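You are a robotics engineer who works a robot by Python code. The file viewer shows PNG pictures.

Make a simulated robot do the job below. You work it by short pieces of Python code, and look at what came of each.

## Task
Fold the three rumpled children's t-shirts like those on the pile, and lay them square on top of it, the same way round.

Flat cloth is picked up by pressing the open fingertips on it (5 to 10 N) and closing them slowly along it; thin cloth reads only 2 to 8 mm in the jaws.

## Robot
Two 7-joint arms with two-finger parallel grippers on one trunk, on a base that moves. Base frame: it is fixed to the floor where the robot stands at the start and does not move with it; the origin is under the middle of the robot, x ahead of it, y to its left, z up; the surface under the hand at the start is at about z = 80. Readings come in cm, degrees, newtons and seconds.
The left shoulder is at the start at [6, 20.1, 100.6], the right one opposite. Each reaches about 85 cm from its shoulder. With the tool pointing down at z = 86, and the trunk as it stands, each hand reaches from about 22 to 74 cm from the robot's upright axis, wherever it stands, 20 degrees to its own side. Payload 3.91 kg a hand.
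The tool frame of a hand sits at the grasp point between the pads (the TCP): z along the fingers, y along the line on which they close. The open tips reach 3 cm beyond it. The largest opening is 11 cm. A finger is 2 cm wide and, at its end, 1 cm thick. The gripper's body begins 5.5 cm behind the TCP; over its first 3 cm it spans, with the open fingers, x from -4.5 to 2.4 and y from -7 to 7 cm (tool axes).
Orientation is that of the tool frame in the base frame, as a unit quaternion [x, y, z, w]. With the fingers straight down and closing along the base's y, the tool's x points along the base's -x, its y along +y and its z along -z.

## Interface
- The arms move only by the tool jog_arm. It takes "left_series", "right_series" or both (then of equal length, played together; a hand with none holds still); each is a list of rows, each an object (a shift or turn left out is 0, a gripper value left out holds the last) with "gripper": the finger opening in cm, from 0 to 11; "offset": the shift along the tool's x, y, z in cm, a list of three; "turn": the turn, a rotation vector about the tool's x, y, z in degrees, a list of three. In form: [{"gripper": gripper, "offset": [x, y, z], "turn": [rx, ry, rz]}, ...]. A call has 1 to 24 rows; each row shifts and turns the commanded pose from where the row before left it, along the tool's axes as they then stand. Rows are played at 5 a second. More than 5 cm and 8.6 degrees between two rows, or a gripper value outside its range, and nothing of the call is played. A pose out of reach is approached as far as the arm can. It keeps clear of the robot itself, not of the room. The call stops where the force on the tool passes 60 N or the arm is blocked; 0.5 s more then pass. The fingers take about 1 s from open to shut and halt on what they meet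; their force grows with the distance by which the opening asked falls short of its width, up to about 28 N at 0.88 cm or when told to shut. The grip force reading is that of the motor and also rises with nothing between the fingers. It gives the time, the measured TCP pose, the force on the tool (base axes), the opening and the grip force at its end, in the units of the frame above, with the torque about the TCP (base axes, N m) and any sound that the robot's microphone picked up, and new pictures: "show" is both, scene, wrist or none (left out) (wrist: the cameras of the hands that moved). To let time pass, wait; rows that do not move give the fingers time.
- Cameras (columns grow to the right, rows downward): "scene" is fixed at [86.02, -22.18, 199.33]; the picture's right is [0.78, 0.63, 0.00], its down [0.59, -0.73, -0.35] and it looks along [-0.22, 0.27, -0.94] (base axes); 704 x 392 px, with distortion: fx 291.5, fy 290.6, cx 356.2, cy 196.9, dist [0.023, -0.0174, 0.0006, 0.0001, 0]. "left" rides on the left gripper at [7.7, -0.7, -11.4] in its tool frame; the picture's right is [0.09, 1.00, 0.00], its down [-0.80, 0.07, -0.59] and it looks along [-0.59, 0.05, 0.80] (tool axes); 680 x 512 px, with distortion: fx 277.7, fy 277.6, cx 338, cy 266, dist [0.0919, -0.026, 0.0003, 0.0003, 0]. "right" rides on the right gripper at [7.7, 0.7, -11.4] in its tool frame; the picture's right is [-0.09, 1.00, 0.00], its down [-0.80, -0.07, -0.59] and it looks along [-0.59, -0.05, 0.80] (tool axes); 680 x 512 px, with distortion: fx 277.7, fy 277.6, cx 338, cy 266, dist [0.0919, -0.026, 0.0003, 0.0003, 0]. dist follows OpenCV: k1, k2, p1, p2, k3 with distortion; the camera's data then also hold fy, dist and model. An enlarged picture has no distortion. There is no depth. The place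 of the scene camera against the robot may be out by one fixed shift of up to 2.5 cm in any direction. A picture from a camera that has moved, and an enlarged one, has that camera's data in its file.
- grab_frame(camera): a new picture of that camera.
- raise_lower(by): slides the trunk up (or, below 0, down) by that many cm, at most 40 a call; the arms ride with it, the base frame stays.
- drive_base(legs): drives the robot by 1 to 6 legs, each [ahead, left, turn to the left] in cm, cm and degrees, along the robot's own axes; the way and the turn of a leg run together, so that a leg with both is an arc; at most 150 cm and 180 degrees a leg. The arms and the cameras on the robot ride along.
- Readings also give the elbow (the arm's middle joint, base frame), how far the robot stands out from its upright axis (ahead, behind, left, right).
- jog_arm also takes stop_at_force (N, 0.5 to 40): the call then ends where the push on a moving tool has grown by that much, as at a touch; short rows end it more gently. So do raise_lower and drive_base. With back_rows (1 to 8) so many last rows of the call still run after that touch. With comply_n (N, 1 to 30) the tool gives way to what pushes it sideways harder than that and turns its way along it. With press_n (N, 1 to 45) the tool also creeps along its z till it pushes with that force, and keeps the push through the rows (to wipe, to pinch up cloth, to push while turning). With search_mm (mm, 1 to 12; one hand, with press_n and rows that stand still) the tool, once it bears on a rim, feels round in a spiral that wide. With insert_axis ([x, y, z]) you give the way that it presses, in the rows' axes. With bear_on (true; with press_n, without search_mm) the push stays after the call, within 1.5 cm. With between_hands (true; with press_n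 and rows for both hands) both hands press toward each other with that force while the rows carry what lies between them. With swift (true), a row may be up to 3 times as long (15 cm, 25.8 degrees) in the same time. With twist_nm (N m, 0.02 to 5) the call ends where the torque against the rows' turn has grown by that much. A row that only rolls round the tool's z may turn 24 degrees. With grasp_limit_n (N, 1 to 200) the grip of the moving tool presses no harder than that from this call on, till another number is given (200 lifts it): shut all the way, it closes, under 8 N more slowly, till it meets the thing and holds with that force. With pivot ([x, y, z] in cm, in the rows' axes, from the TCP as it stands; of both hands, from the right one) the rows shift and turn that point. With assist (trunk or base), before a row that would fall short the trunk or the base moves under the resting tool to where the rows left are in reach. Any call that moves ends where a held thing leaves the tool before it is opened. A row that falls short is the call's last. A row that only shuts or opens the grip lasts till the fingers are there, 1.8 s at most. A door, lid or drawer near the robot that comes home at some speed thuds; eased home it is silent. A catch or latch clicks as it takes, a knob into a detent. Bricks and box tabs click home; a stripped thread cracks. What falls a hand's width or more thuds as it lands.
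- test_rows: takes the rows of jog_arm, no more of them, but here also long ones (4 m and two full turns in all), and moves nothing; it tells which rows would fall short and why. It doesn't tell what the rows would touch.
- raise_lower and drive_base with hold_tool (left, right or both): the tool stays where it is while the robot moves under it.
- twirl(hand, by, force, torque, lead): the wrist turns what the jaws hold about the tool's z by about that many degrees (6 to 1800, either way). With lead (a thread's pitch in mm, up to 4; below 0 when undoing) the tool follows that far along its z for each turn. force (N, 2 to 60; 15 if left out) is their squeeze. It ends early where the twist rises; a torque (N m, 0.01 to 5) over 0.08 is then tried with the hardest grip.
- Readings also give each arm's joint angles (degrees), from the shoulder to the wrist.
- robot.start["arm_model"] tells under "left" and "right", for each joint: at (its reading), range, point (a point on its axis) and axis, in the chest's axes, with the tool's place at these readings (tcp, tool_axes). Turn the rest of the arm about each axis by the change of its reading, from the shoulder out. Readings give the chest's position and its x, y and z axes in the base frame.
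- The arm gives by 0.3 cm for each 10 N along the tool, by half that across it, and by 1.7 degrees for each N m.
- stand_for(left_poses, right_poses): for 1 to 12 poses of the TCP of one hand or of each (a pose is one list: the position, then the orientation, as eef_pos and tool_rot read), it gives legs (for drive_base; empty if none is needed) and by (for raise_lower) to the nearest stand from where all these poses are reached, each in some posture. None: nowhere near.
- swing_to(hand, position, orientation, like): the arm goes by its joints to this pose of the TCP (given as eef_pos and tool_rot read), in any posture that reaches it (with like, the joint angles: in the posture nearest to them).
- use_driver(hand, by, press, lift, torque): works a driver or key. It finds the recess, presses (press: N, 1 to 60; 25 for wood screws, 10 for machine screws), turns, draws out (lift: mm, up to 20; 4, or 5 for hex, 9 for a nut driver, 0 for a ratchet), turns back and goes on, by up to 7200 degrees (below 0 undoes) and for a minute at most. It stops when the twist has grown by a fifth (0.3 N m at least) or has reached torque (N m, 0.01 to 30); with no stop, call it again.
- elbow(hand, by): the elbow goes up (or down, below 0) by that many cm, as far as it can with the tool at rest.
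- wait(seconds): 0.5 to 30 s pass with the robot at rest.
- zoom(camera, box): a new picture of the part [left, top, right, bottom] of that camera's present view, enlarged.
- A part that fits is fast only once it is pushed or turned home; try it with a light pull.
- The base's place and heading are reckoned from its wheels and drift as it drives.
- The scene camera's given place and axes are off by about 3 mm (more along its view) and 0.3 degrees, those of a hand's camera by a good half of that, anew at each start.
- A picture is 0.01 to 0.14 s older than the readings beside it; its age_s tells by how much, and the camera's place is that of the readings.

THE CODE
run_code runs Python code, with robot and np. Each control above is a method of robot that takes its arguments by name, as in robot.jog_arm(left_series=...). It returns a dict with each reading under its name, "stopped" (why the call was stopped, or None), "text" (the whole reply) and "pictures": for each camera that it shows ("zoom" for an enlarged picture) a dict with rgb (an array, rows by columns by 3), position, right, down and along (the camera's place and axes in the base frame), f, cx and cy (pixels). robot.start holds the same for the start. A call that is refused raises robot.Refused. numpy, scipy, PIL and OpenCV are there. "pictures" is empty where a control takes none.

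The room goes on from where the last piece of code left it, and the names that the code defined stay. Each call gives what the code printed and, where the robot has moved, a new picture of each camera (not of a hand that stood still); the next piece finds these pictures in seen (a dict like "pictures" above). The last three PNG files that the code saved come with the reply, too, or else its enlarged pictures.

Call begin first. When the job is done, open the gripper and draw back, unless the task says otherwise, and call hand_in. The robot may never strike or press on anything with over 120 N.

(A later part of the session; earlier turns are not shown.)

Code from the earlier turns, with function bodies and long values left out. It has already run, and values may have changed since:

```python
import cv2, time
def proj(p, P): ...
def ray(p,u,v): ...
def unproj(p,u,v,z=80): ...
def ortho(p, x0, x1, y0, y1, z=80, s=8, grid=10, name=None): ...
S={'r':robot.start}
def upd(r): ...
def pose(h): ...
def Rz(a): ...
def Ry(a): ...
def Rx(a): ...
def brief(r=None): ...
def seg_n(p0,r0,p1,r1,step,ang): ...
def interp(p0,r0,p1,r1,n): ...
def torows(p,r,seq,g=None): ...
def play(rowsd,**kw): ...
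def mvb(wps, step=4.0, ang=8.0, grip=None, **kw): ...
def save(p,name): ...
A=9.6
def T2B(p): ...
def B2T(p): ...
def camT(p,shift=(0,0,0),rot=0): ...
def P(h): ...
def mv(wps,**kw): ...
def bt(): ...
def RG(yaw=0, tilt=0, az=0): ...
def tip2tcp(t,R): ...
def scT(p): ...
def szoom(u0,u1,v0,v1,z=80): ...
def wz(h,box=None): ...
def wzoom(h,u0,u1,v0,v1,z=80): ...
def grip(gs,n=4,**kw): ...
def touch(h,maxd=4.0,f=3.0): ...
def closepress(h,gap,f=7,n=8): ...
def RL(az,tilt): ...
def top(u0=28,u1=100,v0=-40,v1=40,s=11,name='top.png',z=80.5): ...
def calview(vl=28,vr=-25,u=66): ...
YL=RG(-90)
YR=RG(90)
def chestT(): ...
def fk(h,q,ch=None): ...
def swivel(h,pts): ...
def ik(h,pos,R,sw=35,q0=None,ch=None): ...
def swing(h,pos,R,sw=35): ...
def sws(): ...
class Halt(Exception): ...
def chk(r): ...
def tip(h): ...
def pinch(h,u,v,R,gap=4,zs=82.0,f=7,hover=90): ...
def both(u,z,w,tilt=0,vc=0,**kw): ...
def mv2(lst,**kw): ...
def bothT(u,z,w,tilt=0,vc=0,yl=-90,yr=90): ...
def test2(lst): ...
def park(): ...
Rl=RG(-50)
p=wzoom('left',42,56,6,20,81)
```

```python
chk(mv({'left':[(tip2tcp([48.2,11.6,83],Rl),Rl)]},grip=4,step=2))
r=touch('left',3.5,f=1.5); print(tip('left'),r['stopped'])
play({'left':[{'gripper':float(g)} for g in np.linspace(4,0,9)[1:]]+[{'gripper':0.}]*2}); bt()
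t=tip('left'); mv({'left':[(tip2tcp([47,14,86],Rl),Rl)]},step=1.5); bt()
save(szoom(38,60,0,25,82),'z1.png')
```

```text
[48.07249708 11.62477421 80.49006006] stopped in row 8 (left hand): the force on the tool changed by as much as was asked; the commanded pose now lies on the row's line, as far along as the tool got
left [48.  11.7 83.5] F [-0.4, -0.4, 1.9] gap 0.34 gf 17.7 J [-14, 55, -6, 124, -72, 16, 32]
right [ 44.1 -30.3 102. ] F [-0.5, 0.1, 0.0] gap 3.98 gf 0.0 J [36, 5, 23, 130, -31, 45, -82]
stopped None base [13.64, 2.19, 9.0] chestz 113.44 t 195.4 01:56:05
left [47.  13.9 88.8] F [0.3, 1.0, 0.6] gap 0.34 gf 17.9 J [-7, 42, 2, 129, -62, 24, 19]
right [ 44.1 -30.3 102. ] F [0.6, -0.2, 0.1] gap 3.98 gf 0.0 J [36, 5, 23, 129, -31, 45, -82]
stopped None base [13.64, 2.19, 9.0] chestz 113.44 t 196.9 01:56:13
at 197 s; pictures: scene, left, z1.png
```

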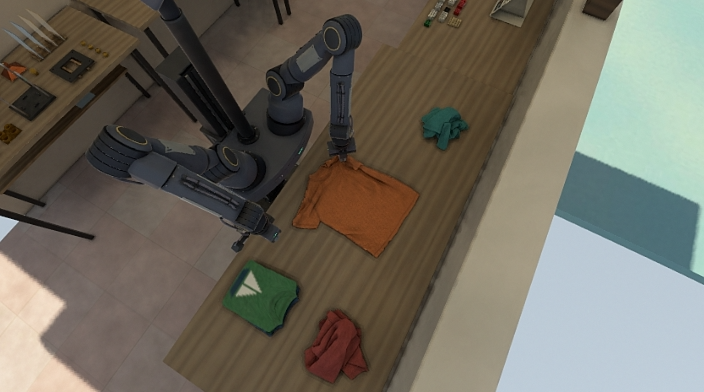

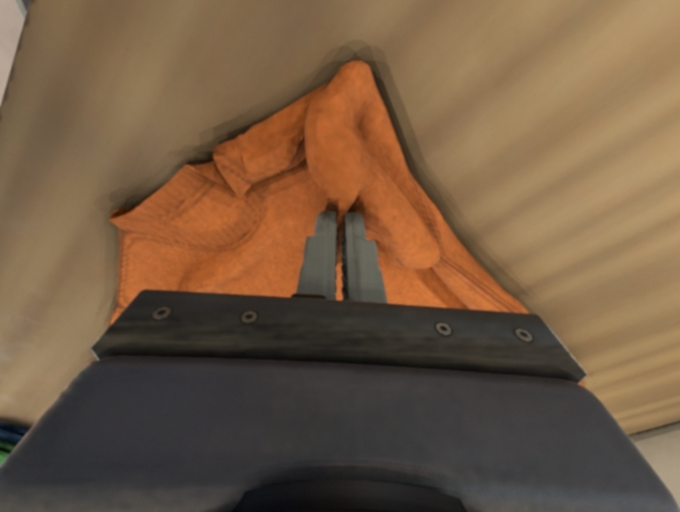

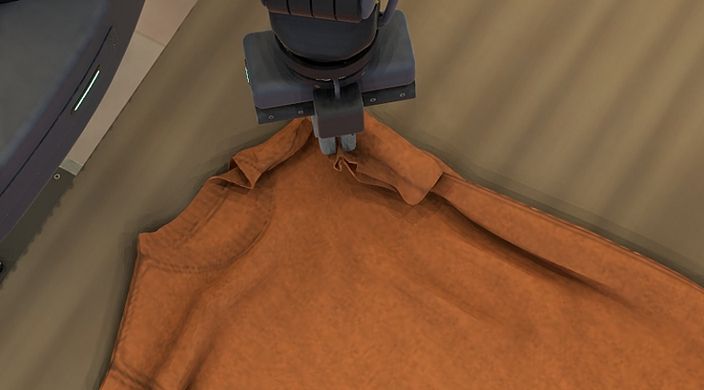

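```python
R1=RG(-80);R2=RG(-110)
chk(mv({'left':[(tip2tcp([47,20,89],R1),R1),(tip2tcp([47.5,27,86],R2),R2),(tip2tcp([48,31.5,82],R2),R2)]},step=2)); bt()
top(30,95,-32,38,s=13);
```

```text
left [48.1 31.6 85. ] F [0.4, 0.4, 1.7] gap 0.33 gf 17.5 J [33, 39, 8, 123, -71, 24, -69]
right [ 44.1 -30.3 102. ] F [-0.1, 0.0, 0.1] gap 3.98 gf 0.1 J [36, 5, 23, 130, -31, 45, -82]
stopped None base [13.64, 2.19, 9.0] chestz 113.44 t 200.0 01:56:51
at 200 s; pictures: scene, left, top.png
```

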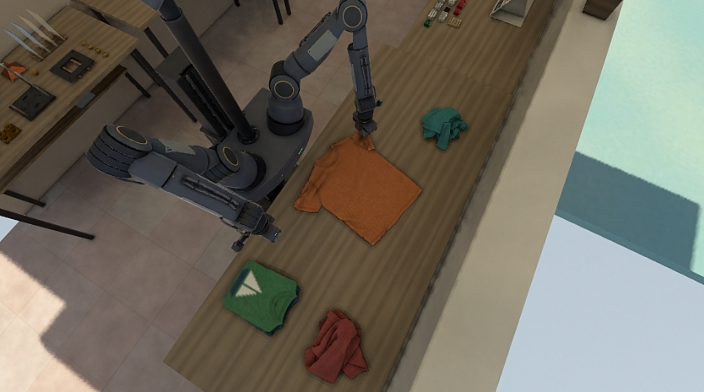

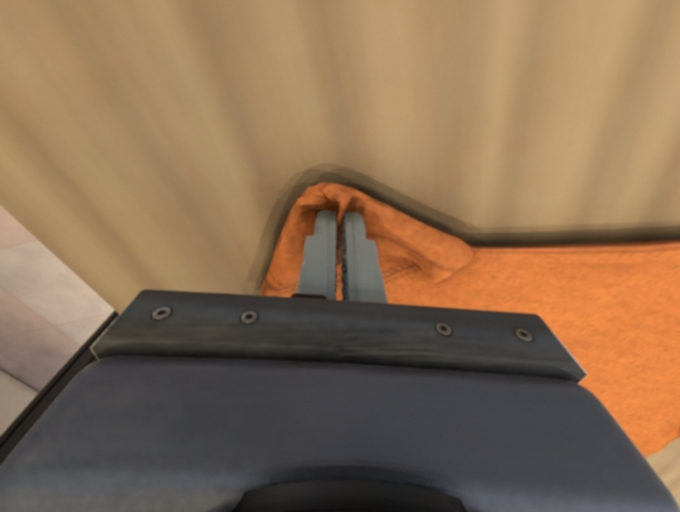

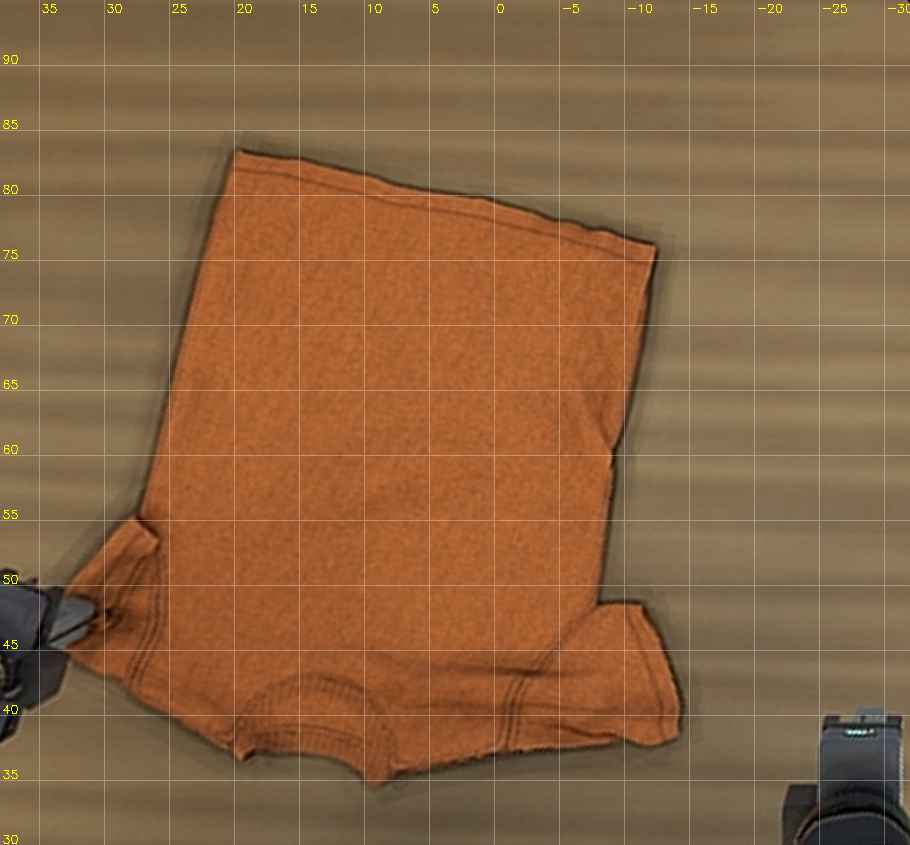

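```python
R3=RG(-105,65,-105)
lst=[{'left':(tip2tcp([48.5,32,86],RG(-105,30,-105)),RG(-105,30,-105))},{'left':(tip2tcp([49,35,86.5],R3),R3)}]
print(test2(lst))
p_,R_=lst[-1]['left']; print('cam z',(p_+R_.apply([7.7,0,-11.4])))
```

```text
every row is in reach
cam z [53.22004265 50.74941359 85.60713301]
at 200 s; pictures: scene
```

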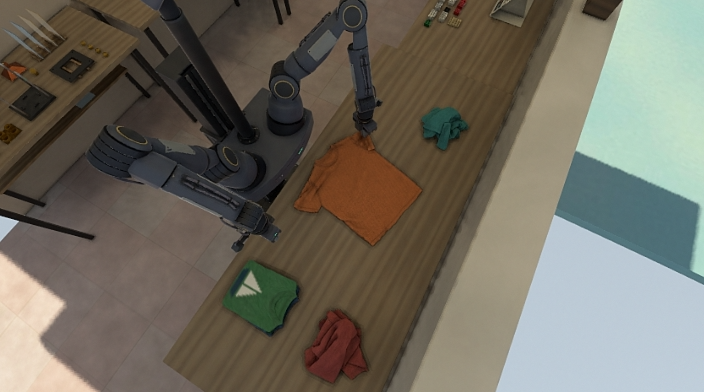

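```python
R3=RG(-105,55,-105)
lst[-1]={'left':(tip2tcp([48.5,33,85.5],R3),R3)}
chk(mv({'left':[b['left'] for b in lst]},step=2))
chk(mv({'left':[(tip2tcp([49,35,83.5],R3),R3)]},step=1.5))
grip({'left':3},3)
chk(mv({'left':[(tip2tcp([50,40,84],R3),R3),([46,42,98],RG(-100,20,-100)),([42,40,104],YL)]},step=3)); bt()
top(30,95,-28,42,s=13);
```

```text
left [ 42.2  39.8 104. ] F [-0.2, 0.7, -1.0] gap 3.05 gf 0.0 J [77, 0, 43, 122, -22, 49, -110]
right [ 44.  -30.2 101.9] F [0.1, 0.4, 0.1] gap 3.98 gf 0.2 J [36, 5, 23, 129, -30, 46, -82]
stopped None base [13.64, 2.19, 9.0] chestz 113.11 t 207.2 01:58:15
at 207 s; pictures: scene, left, top.png
```

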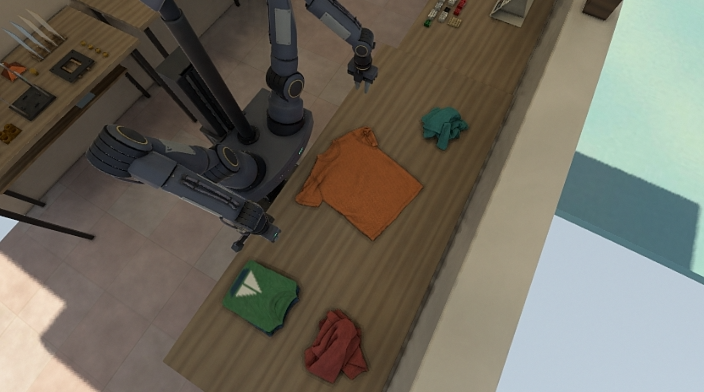

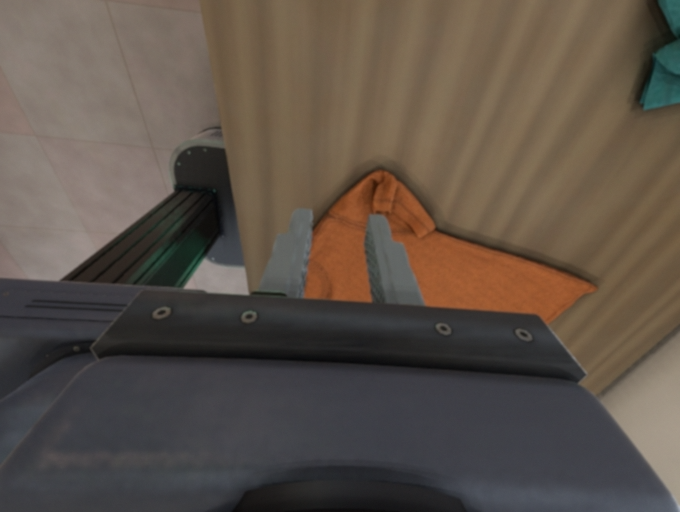

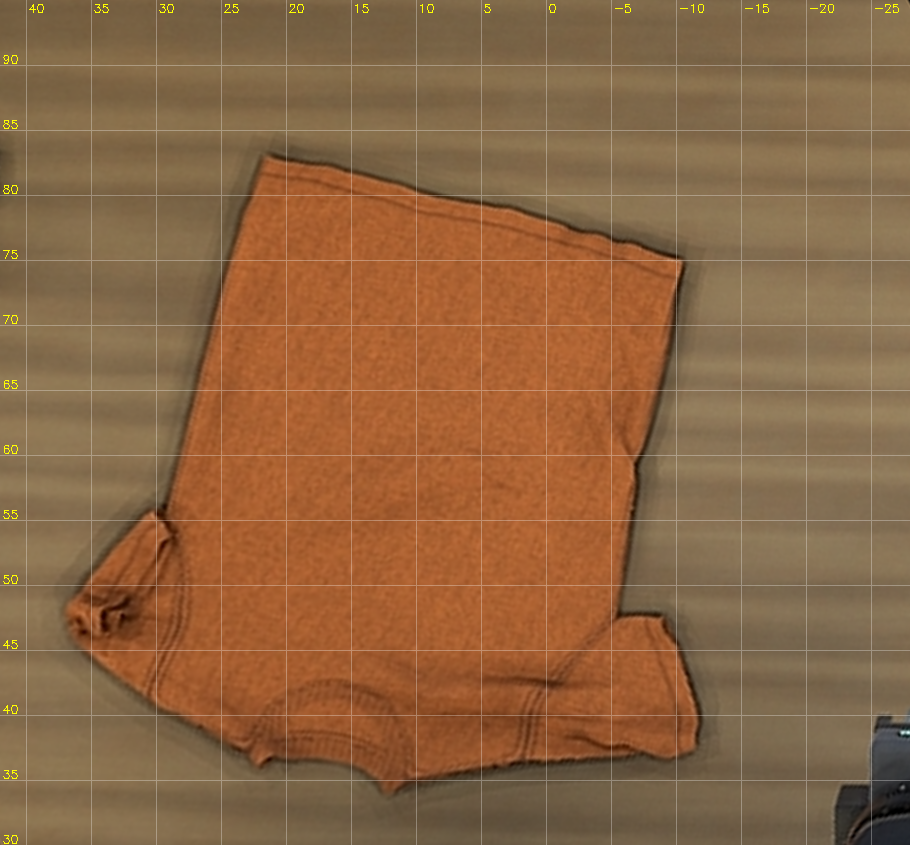

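```python
def basepose():
    x,y,hd=S['r']['robot x, y, heading']; p=B2T([x,y,0]); return p[0],p[1],hd-A
def goto(u,v,hd=0,**kw):
    bu,bv,bh=basepose(); d=Rz(-bh).apply([u-bu,v-bv,0])
    legs=[[float(d[0]),float(d[1]),0.]]
    if abs(hd-bh)>1.0: legs.append([0,0,float(hd-bh)])
    r=upd(robot.drive_base(legs=legs,**kw)); 
    if r['stopped']: print('drive stopped',r['stopped'])
    print('base',np.round(basepose(),2)); return r
goto(5,10)
swing('left',[44,30,95],RG(-100)); swing('right',[40,0,95],RG(85)); bt()
pr=wzoom('right',33,45,-6,10,80.5); a=ortho(pr,32,46,-8,12,z=80.5,s=30,grid=2)
pl=wzoom('left',37,50,22,38,80.5); b=ortho(pl,36,50,20,40,z=80.5,s=30,grid=2); save(np.hstack([b,a]),'z1.png')
```

```text
base [ 4.82  9.82 -0.2 ]
left [44.1 30.1 94.9] F [-0.2, -0.1, -0.3] gap 3.05 gf 0.1 J [21, 34, 28, 118, -53, 46, -55]
right [40.2  0.  94.9] F [0.6, 0.1, -0.3] gap 3.98 gf 0.0 J [2, 38, 25, 122, -54, 44, -19]
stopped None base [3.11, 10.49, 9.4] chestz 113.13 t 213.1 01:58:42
at 213 s; pictures: scene, right, left, z1.png
```

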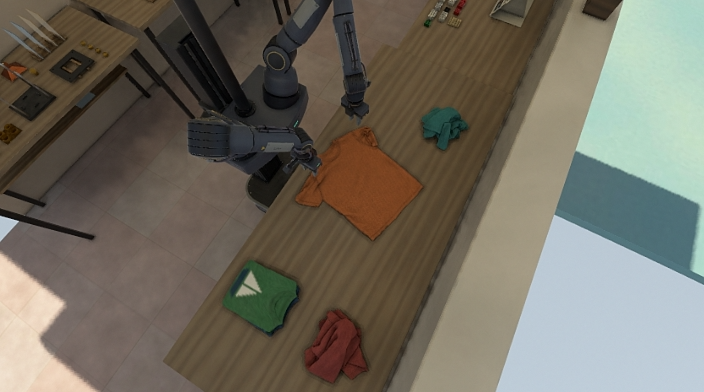

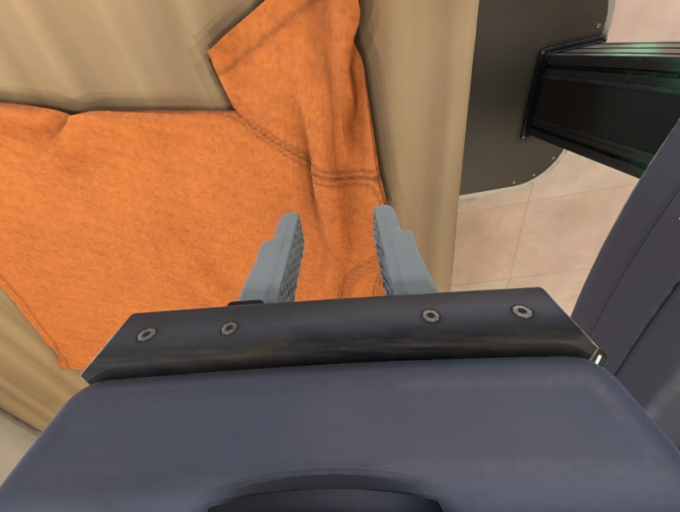

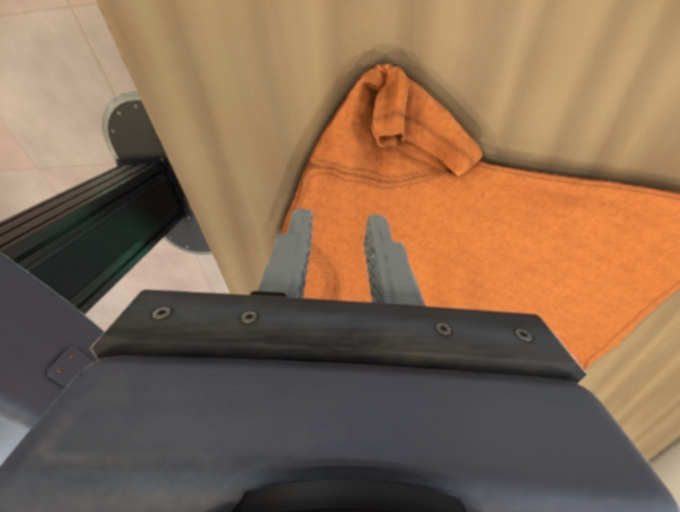

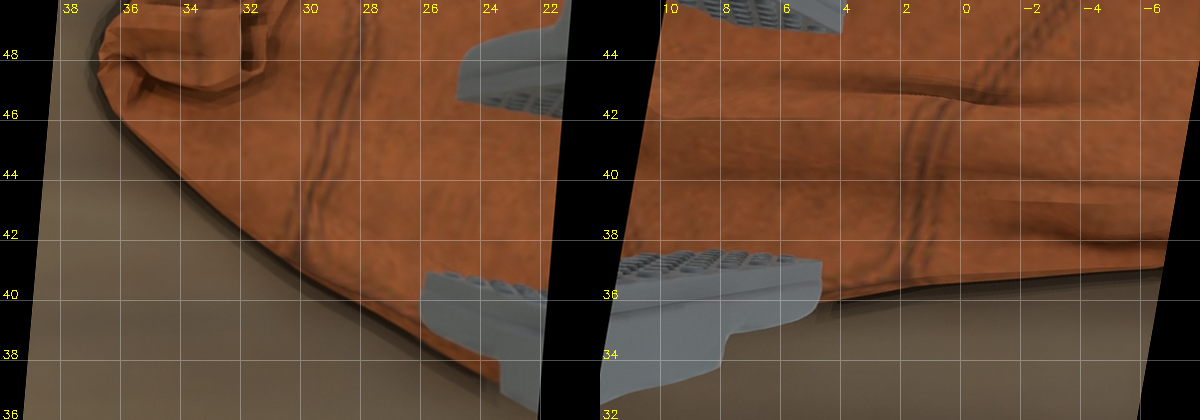

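```python
def pinch2(d,gap=4.0,f=6,hover=86,zs=81.0,n=8,pre=4):
    # d: hand -> (u,v,R)
    gaps=gap if isinstance(gap,dict) else {h:gap for h in d}
    if hover: chk(mv({h:[(tip2tcp([u,v,hover],R),R)] for h,(u,v,R) in d.items()},grip=gaps))
    def zoff(R): return 0.7*abs(R.apply([1,0,0])[2])
    chk(mv({h:[(tip2tcp([u,v,zs+zoff(R)],R),R)] for h,(u,v,R) in d.items()},step=1.5,grip=gaps))
    rows={h:[{'gripper':float(gaps[h])}]*pre+[{'gripper':float(g)} for g in np.linspace(gaps[h],0,n+1)[1:]]+[{'gripper':0.}]*2 for h in d}
    r=play(rows,press_n=f)
    for h in d: print(h,'tip',np.round(tip(h),2),'gap',r[h+'_finger_gap'],'gf',r[h+'_grip_force'],'F',r[h+'_ft_force'])
    return r
t0=time.time()
pinch2({'left':(42.5,29.5,RG(-115)),'right':(37.9,1.6,RG(90))},gap=4.0)
print(time.time()-t0)
chk(mv2([bothT(43,90,27,0,15),bothT(55,112,26.5,15,12),bothT(58,132,26.5,40,10)],step=4)); bt()
r=mv2([bothT(58,132,31,40,10)],step=0.4,stop_at_force=1.5); upd(robot.wait(seconds=0.5)); bt()
save(szoom(48,68,-25,55,108),'z1.png')
```

```text
left tip [42.51 29.79 80.26] gap 0.34 gf 28.1 F [0.7, -0.2, 4.7]
right tip [38.18  1.73 80.22] gap 0.57 gf 3.4 F [1.8, 1.1, 6.0]
72.06415152549744
left [ 56.2  23.6 134.4] F [0.8, -1.1, -0.4] gap 0.33 gf 27.7 J [1, 13, 39, 81, -48, 70, -52]
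right [ 56.1  -3.4 133.9] F [-1.3, 0.0, -0.6] gap 0.34 gf 28.2 J [-1, 13, 37, 82, -48, 68, -51]
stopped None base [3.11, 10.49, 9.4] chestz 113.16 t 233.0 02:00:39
STOPPED: stopped in row 6 (right hand): the force on the tool changed by as much as was asked; the commanded pose now lies on the row's line, as far along as the tool got
left [ 56.1  24.8 133.9] F [0.6, -1.5, -0.2] gap 0.33 gf 28.1 J [4, 11, 38, 83, -46, 66, -54]
right [ 56.   -5.  134.2] F [0.4, 1.6, 0.1] gap 0.34 gf 28.1 J [2, 11, 37, 82, -46, 67, -54]
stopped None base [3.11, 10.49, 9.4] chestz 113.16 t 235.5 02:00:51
at 236 s; pictures: scene, right, left, z1.png
```

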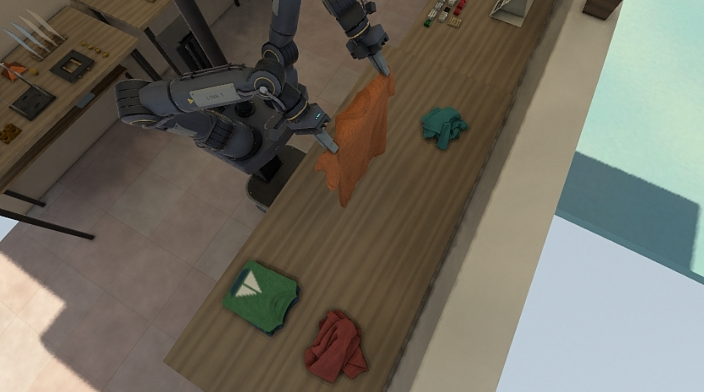

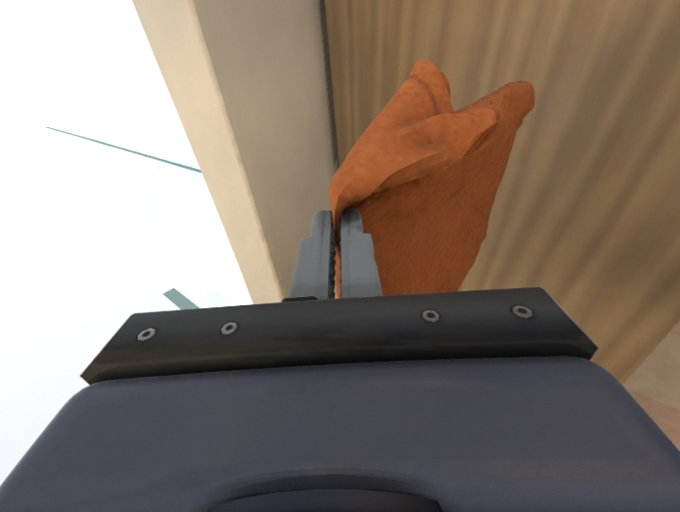

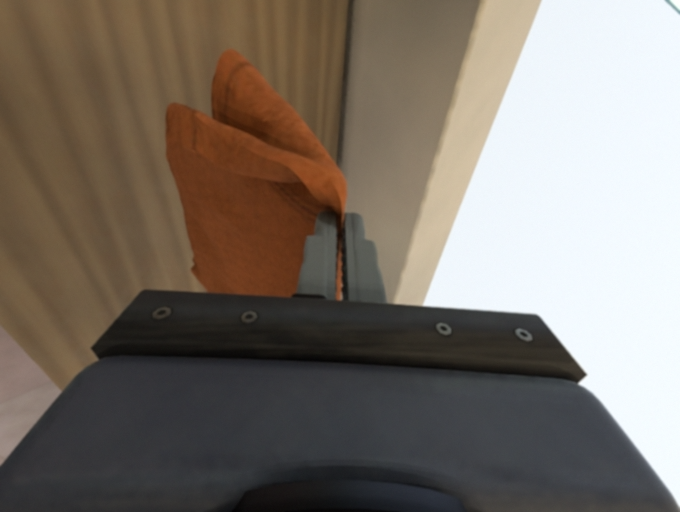

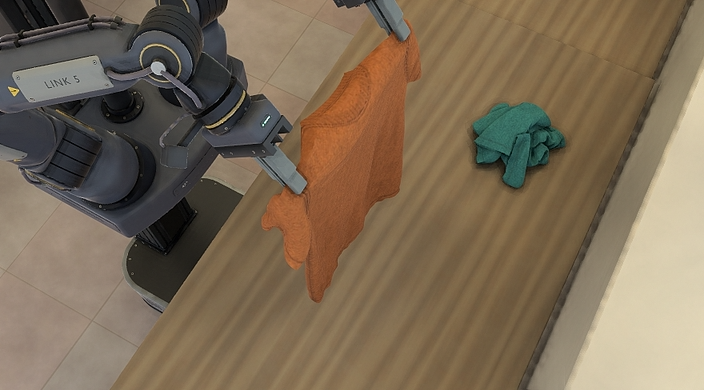

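```python
goto(14,0)
w=29.3
path=[bothT(92,130,w,65),bothT(91,121,w,55),bothT(74,101,w,35),bothT(54,86,w,10),bothT(45,81.5,w,0)]
print(test2(path))
chk(mv2(path[:1],step=3.5)); upd(robot.wait(seconds=1))
chk(mv2(path[1:],step=3)); bt(); print(sws())
top(30,100,-35,35,s=12);
```

```text
base [14.13  0.21  0.4 ]
every row is in reach
left [45.3 14.9 84.4] F [1.2, 0.0, 0.9] gap 0.33 gf 28.4 J [5, 51, 12, 131, -93, 30, 6]
right [ 45.3 -14.5  84.1] F [-0.4, 1.4, 1.0] gap 0.34 gf 28.2 J [4, 52, 10, 131, -94, 28, 7]
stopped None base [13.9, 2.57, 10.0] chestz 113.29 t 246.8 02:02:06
{'left': 31, 'right': 30}
at 247 s; pictures: scene, right, left, top.png
```

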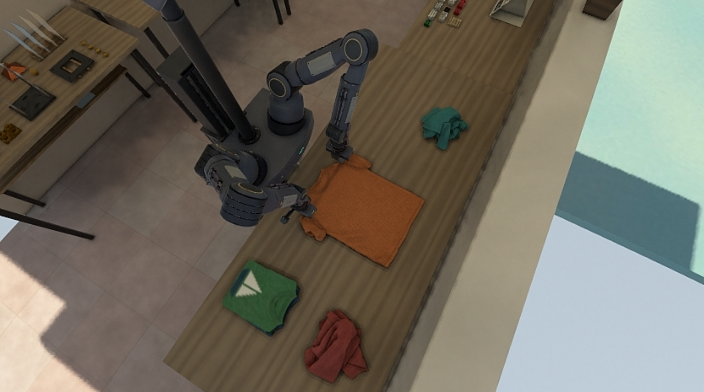

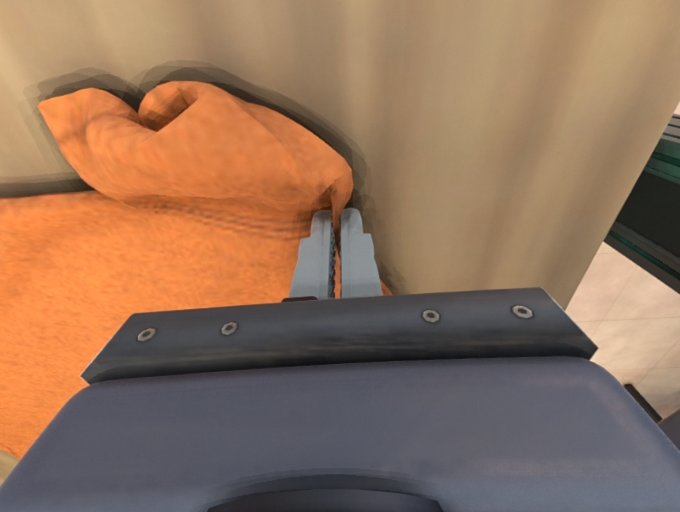

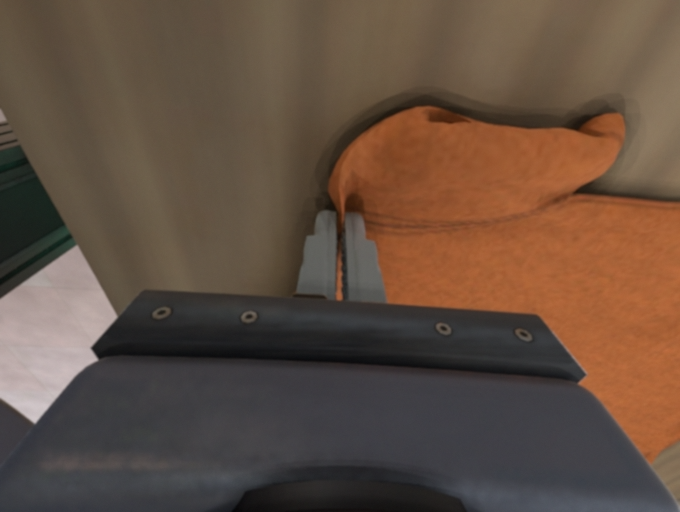

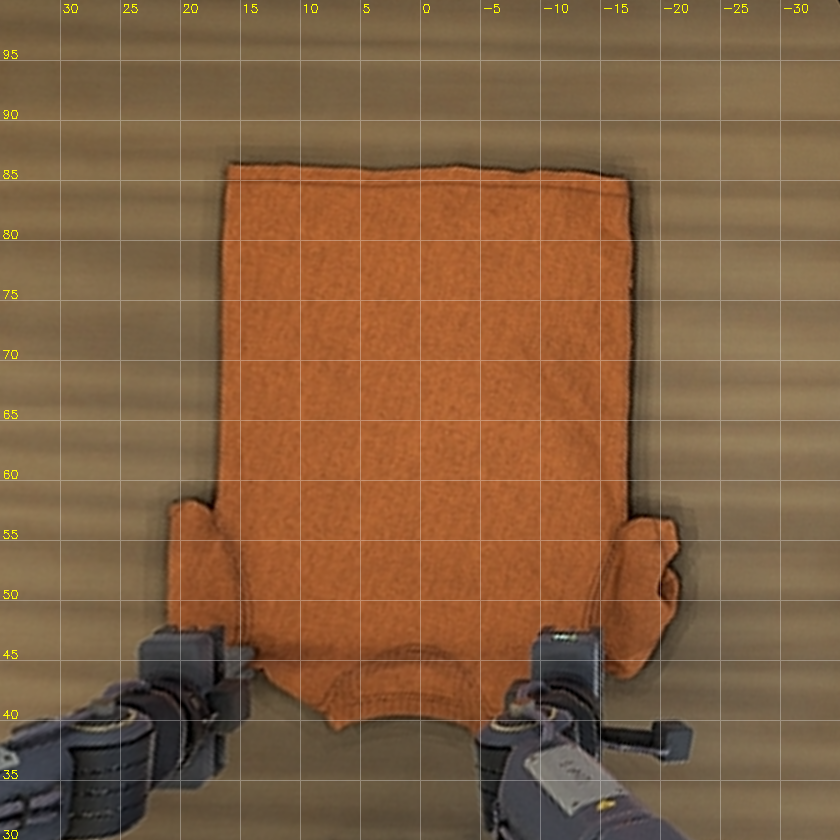

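```python
mv2([bothT(44.5,80.9,29.3,0)],step=1)
grip({'left':3.5,'right':3.5},2)
mv2([bothT(44.5,92,32,0)],step=3); 
mv({'left':[([50,27,92],YL)],'right':[([50,-27,92],YR)]},grip=9)
pr=wzoom('right',41,60,-27,-10,80.5); a=ortho(pr,40,62,-30,-10,z=80.5,s=28,grid=2)
pl=wzoom('left',41,60,10,27,80.5); b=ortho(pl,40,62,10,30,z=80.5,s=28,grid=2); save(np.hstack([b,a]),'z1.png')
park(); top(30,95,-32,32,s=14);
```

```text
at 258 s; pictures: scene, right, left, z1.png, top.png
```

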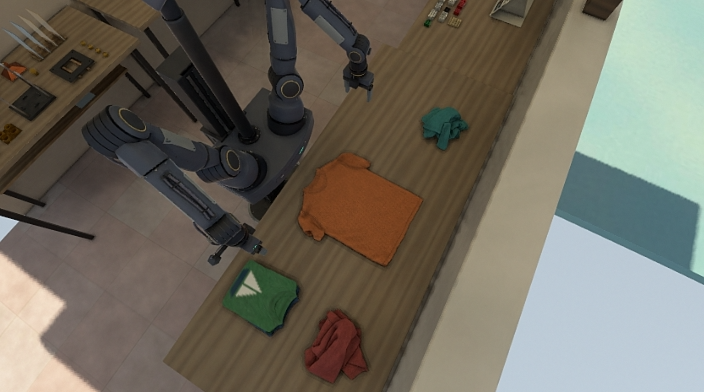

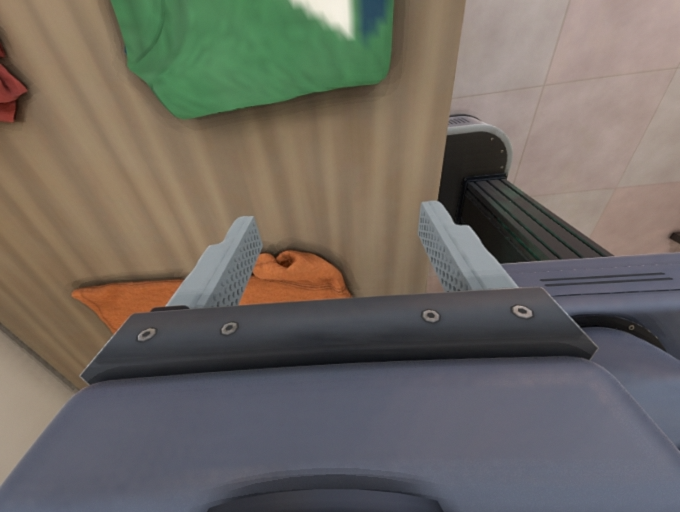

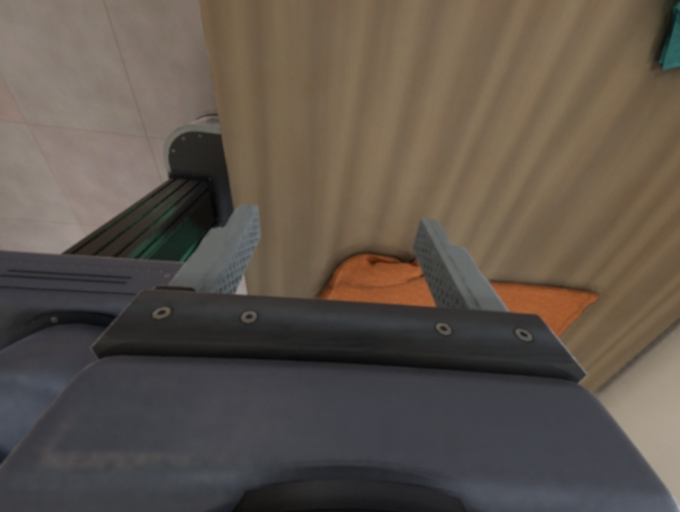

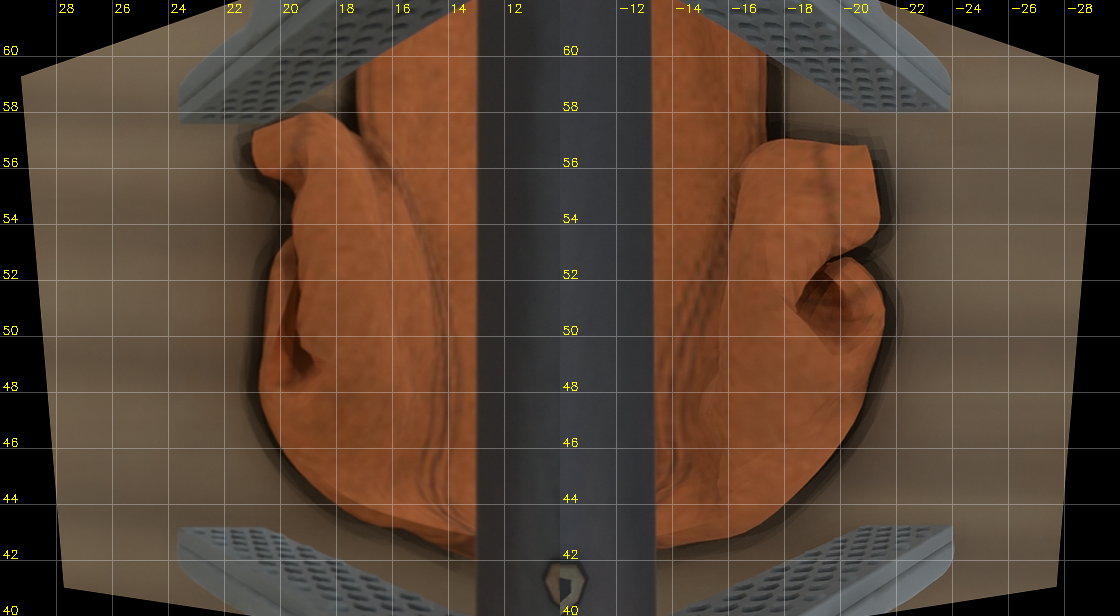

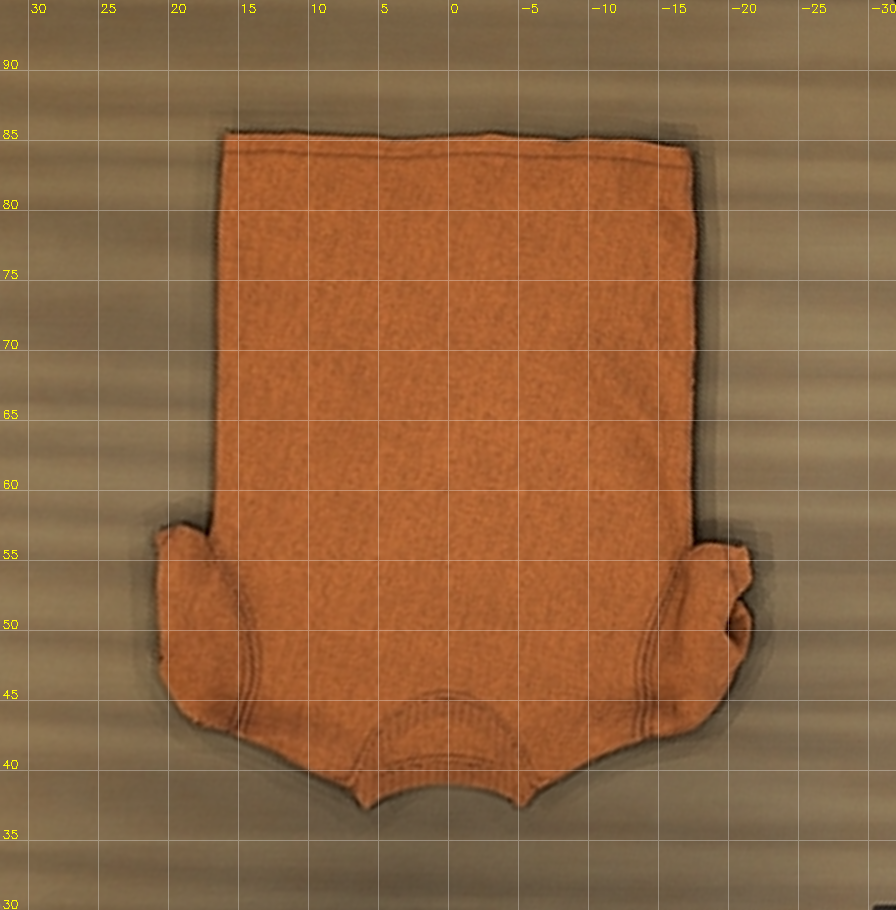

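```python
Rl=RG(-115); Rr=RG(115)
pinch2({'left':(44.6,17.6,Rl),'right':(44.3,-17.6,Rr)},gap=3.5,zs=81.5,n=5)
chk(mv({'left':[(tip2tcp([46,18,89],Rl),Rl)],'right':[(tip2tcp([46,-18,89],Rr),Rr)]},step=2.5)); bt()
```

```text
left tip [44.82 17.44 80.23] gap 0.31 gf 28.2 F [0.7, -1.1, 7.2]
right tip [ 44.36 -17.43  80.36] gap 0.34 gf 24.3 F [-1.5, -0.6, 6.9]
left [46.1 17.8 91.9] F [1.0, -0.8, -1.8] gap 0.31 gf 28.8 J [18, 35, 26, 133, -68, 38, -48]
right [ 46.1 -18.   91.7] F [0.1, 0.7, -0.5] gap 0.34 gf 24.0 J [17, 35, 24, 133, -67, 37, -49]
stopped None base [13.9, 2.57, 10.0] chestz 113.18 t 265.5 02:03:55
at 266 s; pictures: scene, right, left
```

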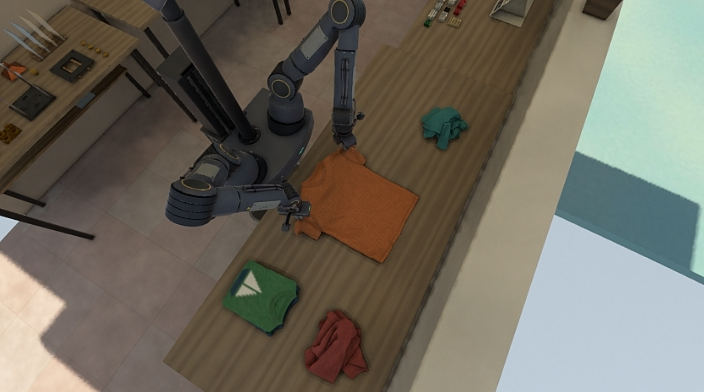

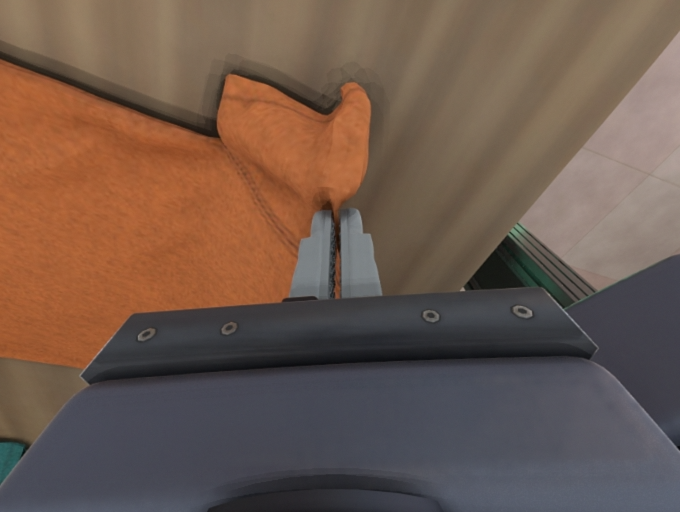

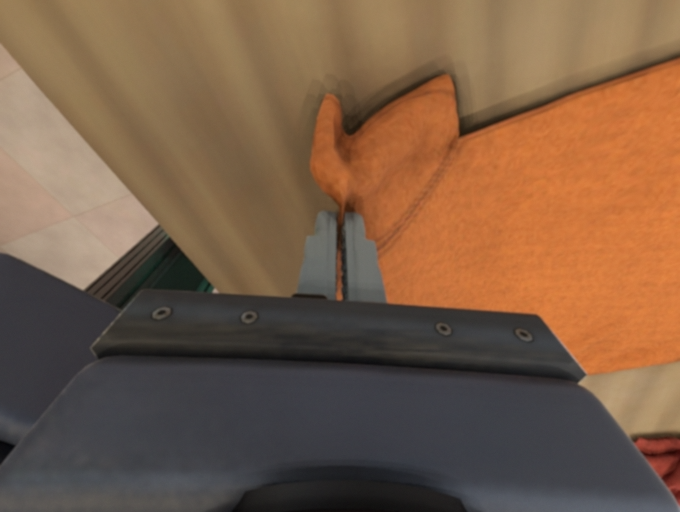

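```python
Rl2=RG(-110,15,75); Rr2=RG(110,15,-75)
chk(mv({'left':[(tip2tcp([44.5,18,86],Rl2),Rl2),(tip2tcp([42.8,18,81.3],Rl2),Rl2)],'right':[(tip2tcp([44.5,-18,86],Rr2),Rr2),(tip2tcp([42.8,-18,81.3],Rr2),Rr2)]},step=2)); bt()
grip({'left':3.5,'right':3.5},2)
chk(mv({'left':[(tip2tcp([43,19,90],Rl),Rl)],'right':[(tip2tcp([43,-19,90],Rr),Rr)]}))
park(); top(30,95,-32,32,s=14);
```

```text
left [42.6 17.3 84. ] F [-0.1, -1.3, -0.1] gap 0.31 gf 28.2 J [1, 57, 14, 136, -102, 48, 2]
right [ 42.5 -17.1  84.1] F [-0.4, 0.8, -0.3] gap 0.33 gf 23.1 J [1, 57, 12, 137, -103, 47, 4]
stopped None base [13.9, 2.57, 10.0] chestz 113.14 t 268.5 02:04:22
at 274 s; pictures: scene, right, left, top.png
```

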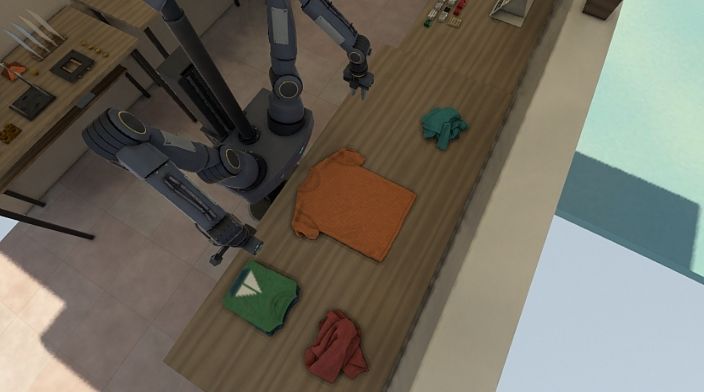

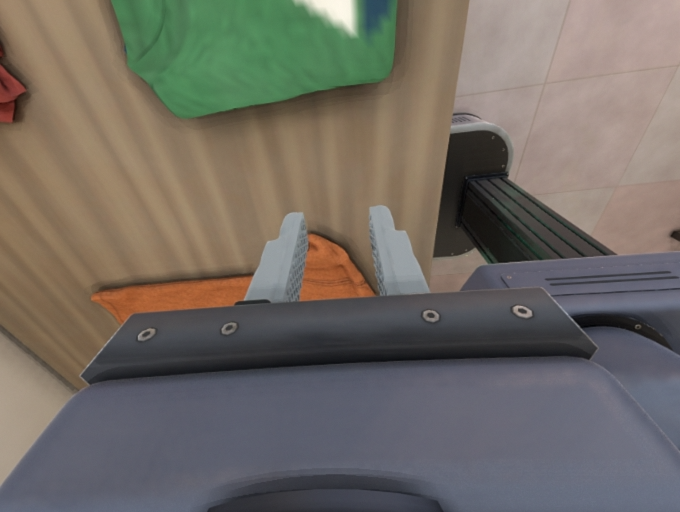

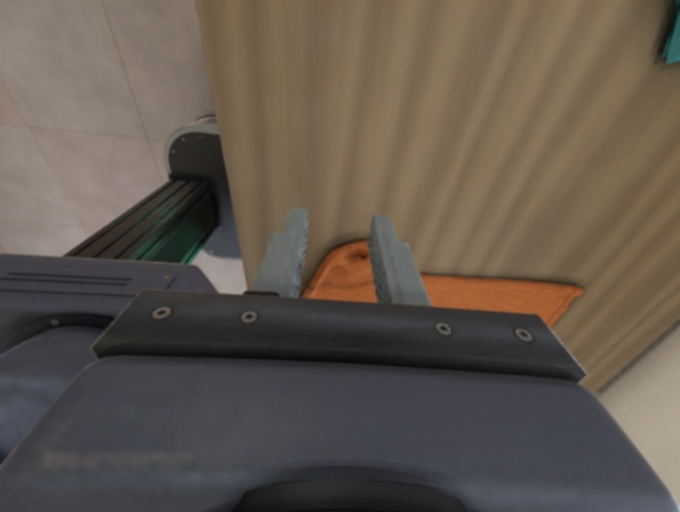

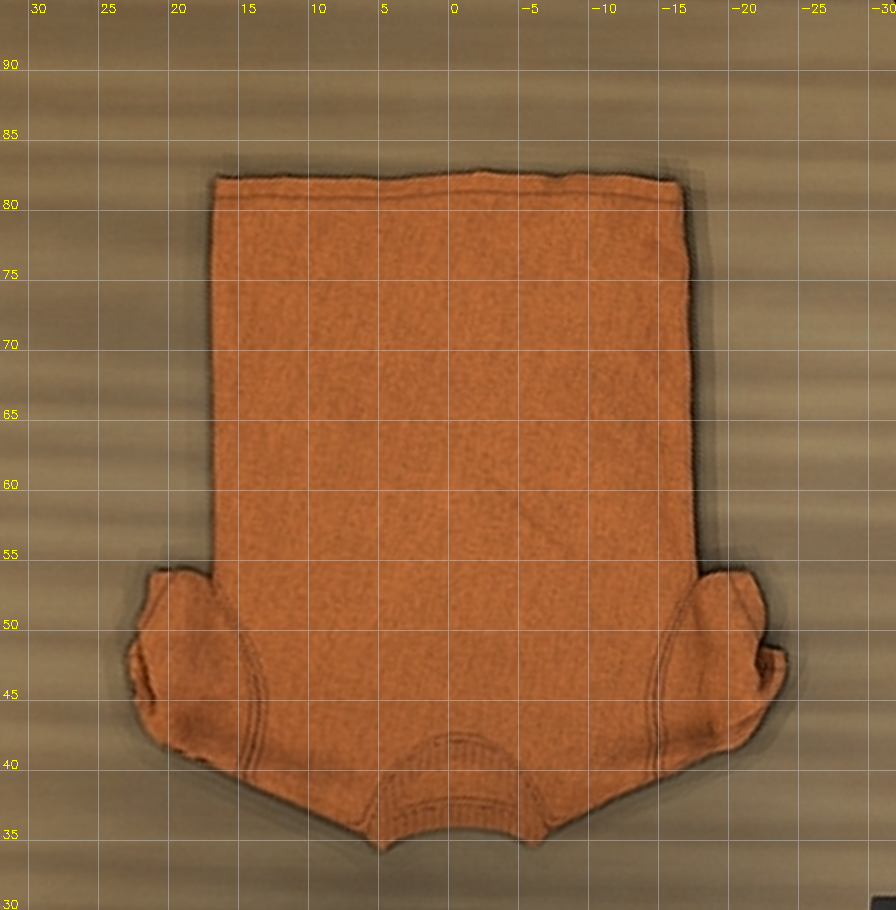

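```python
mv({'left':[([47,29,89],YL)],'right':[([47,-29,89],YR)]},grip=9)
pr=wzoom('right',39,56,-27,-16,81); a=ortho(pr,38,56,-30,-14,z=81,s=35,grid=2)
pl=wzoom('left',39,56,16,27,81); b=ortho(pl,38,56,14,30,z=81,s=35,grid=2); save(np.hstack([b,a]),'z1.png')
```

```text
at 276 s; pictures: scene, right, left, z1.png
```

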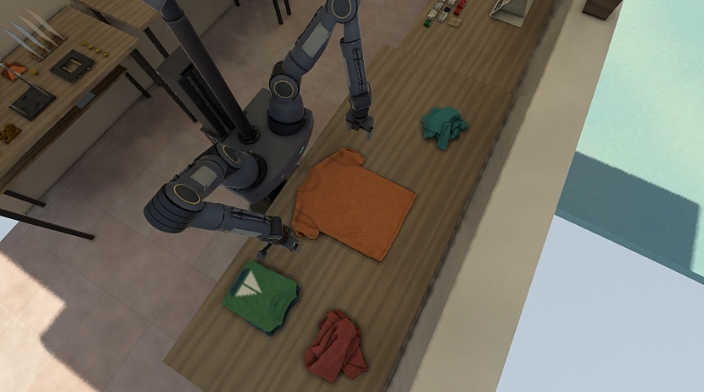

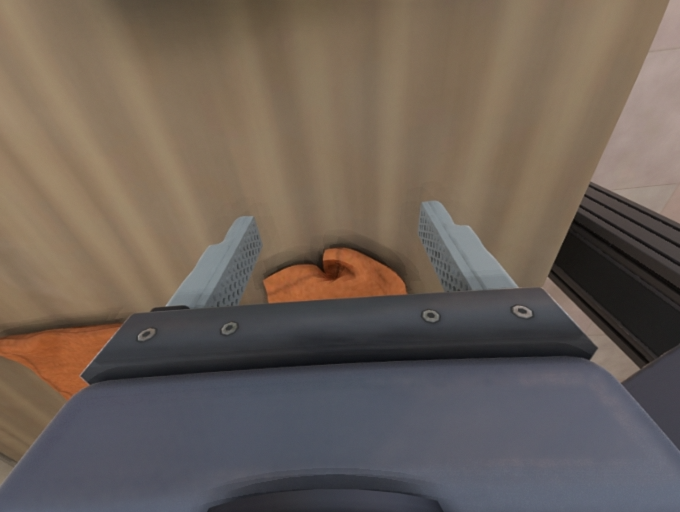

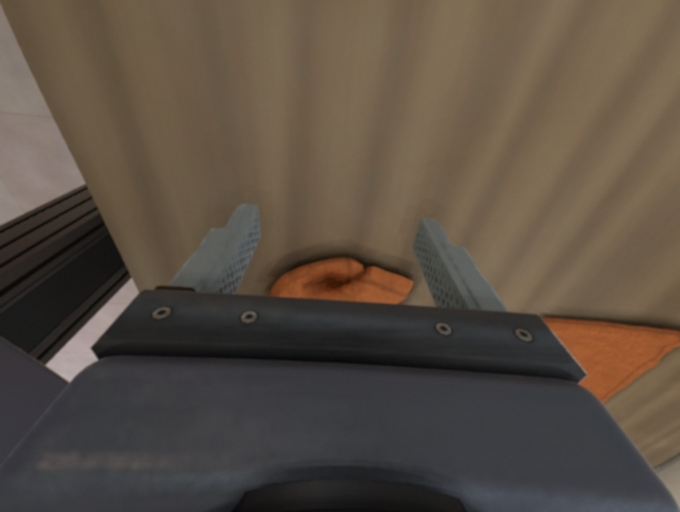

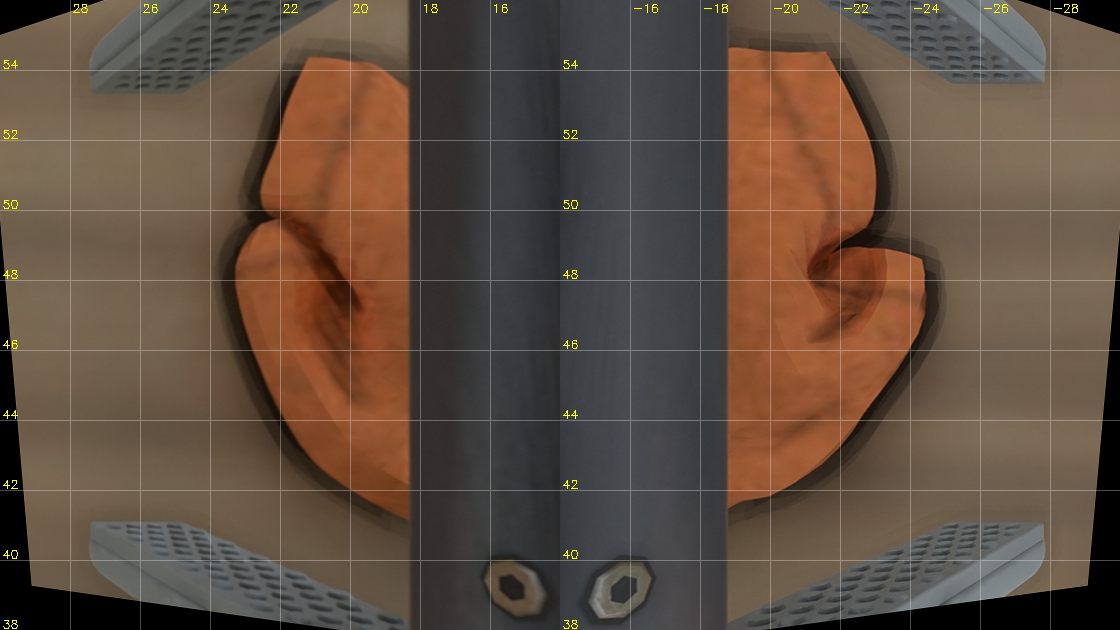

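```python
Rl=RG(-165); Rr=RG(155)
chk(mv({'left':[(tip2tcp([47.8,23,87],Rl),Rl)],'right':[(tip2tcp([47.5,-23.5,87],Rr),Rr)]},grip=2.6))
pinch2({'left':(47.8,22.7,Rl),'right':(47.4,-23.4,Rr)},gap=2.6,zs=81.2,n=3,hover=None,f=5)
Rl=RG(-115); Rr=RG(115)
chk(mv({'left':[(tip2tcp([44.9,24.4,81.6],Rl),Rl)],'right':[(tip2tcp([44.9,-24.9,81.6],Rr),Rr)]},step=1)); bt()
chk(mv({'left':[(tip2tcp([44.9,24.6,80.7],Rl),Rl)],'right':[(tip2tcp([44.9,-25.1,80.7],Rr),Rr)]},step=1)); 
grip({'left':3,'right':3},2)
chk(mv({'left':[(tip2tcp([45,25,90],Rl),Rl)],'right':[(tip2tcp([45,-25,90],Rr),Rr)]}))
park(); top(30,95,-32,32,s=14);
```

```text
left tip [47.8  22.54 80.36] gap 0.24 gf 12.5 F [0.3, -1.1, 4.7]
right tip [ 47.57 -23.38  80.29] gap 0.28 gf 11.4 F [-0.1, 0.0, 4.5]
left [44.9 24.4 84.6] F [0.4, 1.0, -0.5] gap 0.24 gf 12.1 J [29, 44, 16, 132, -93, 30, -41]
right [ 44.9 -25.   84.4] F [-0.5, -0.7, 0.5] gap 0.29 gf 11.6 J [26, 43, 11, 132, -92, 26, -43]
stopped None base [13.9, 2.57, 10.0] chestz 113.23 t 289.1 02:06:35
at 294 s; pictures: scene, right, left, top.png
```

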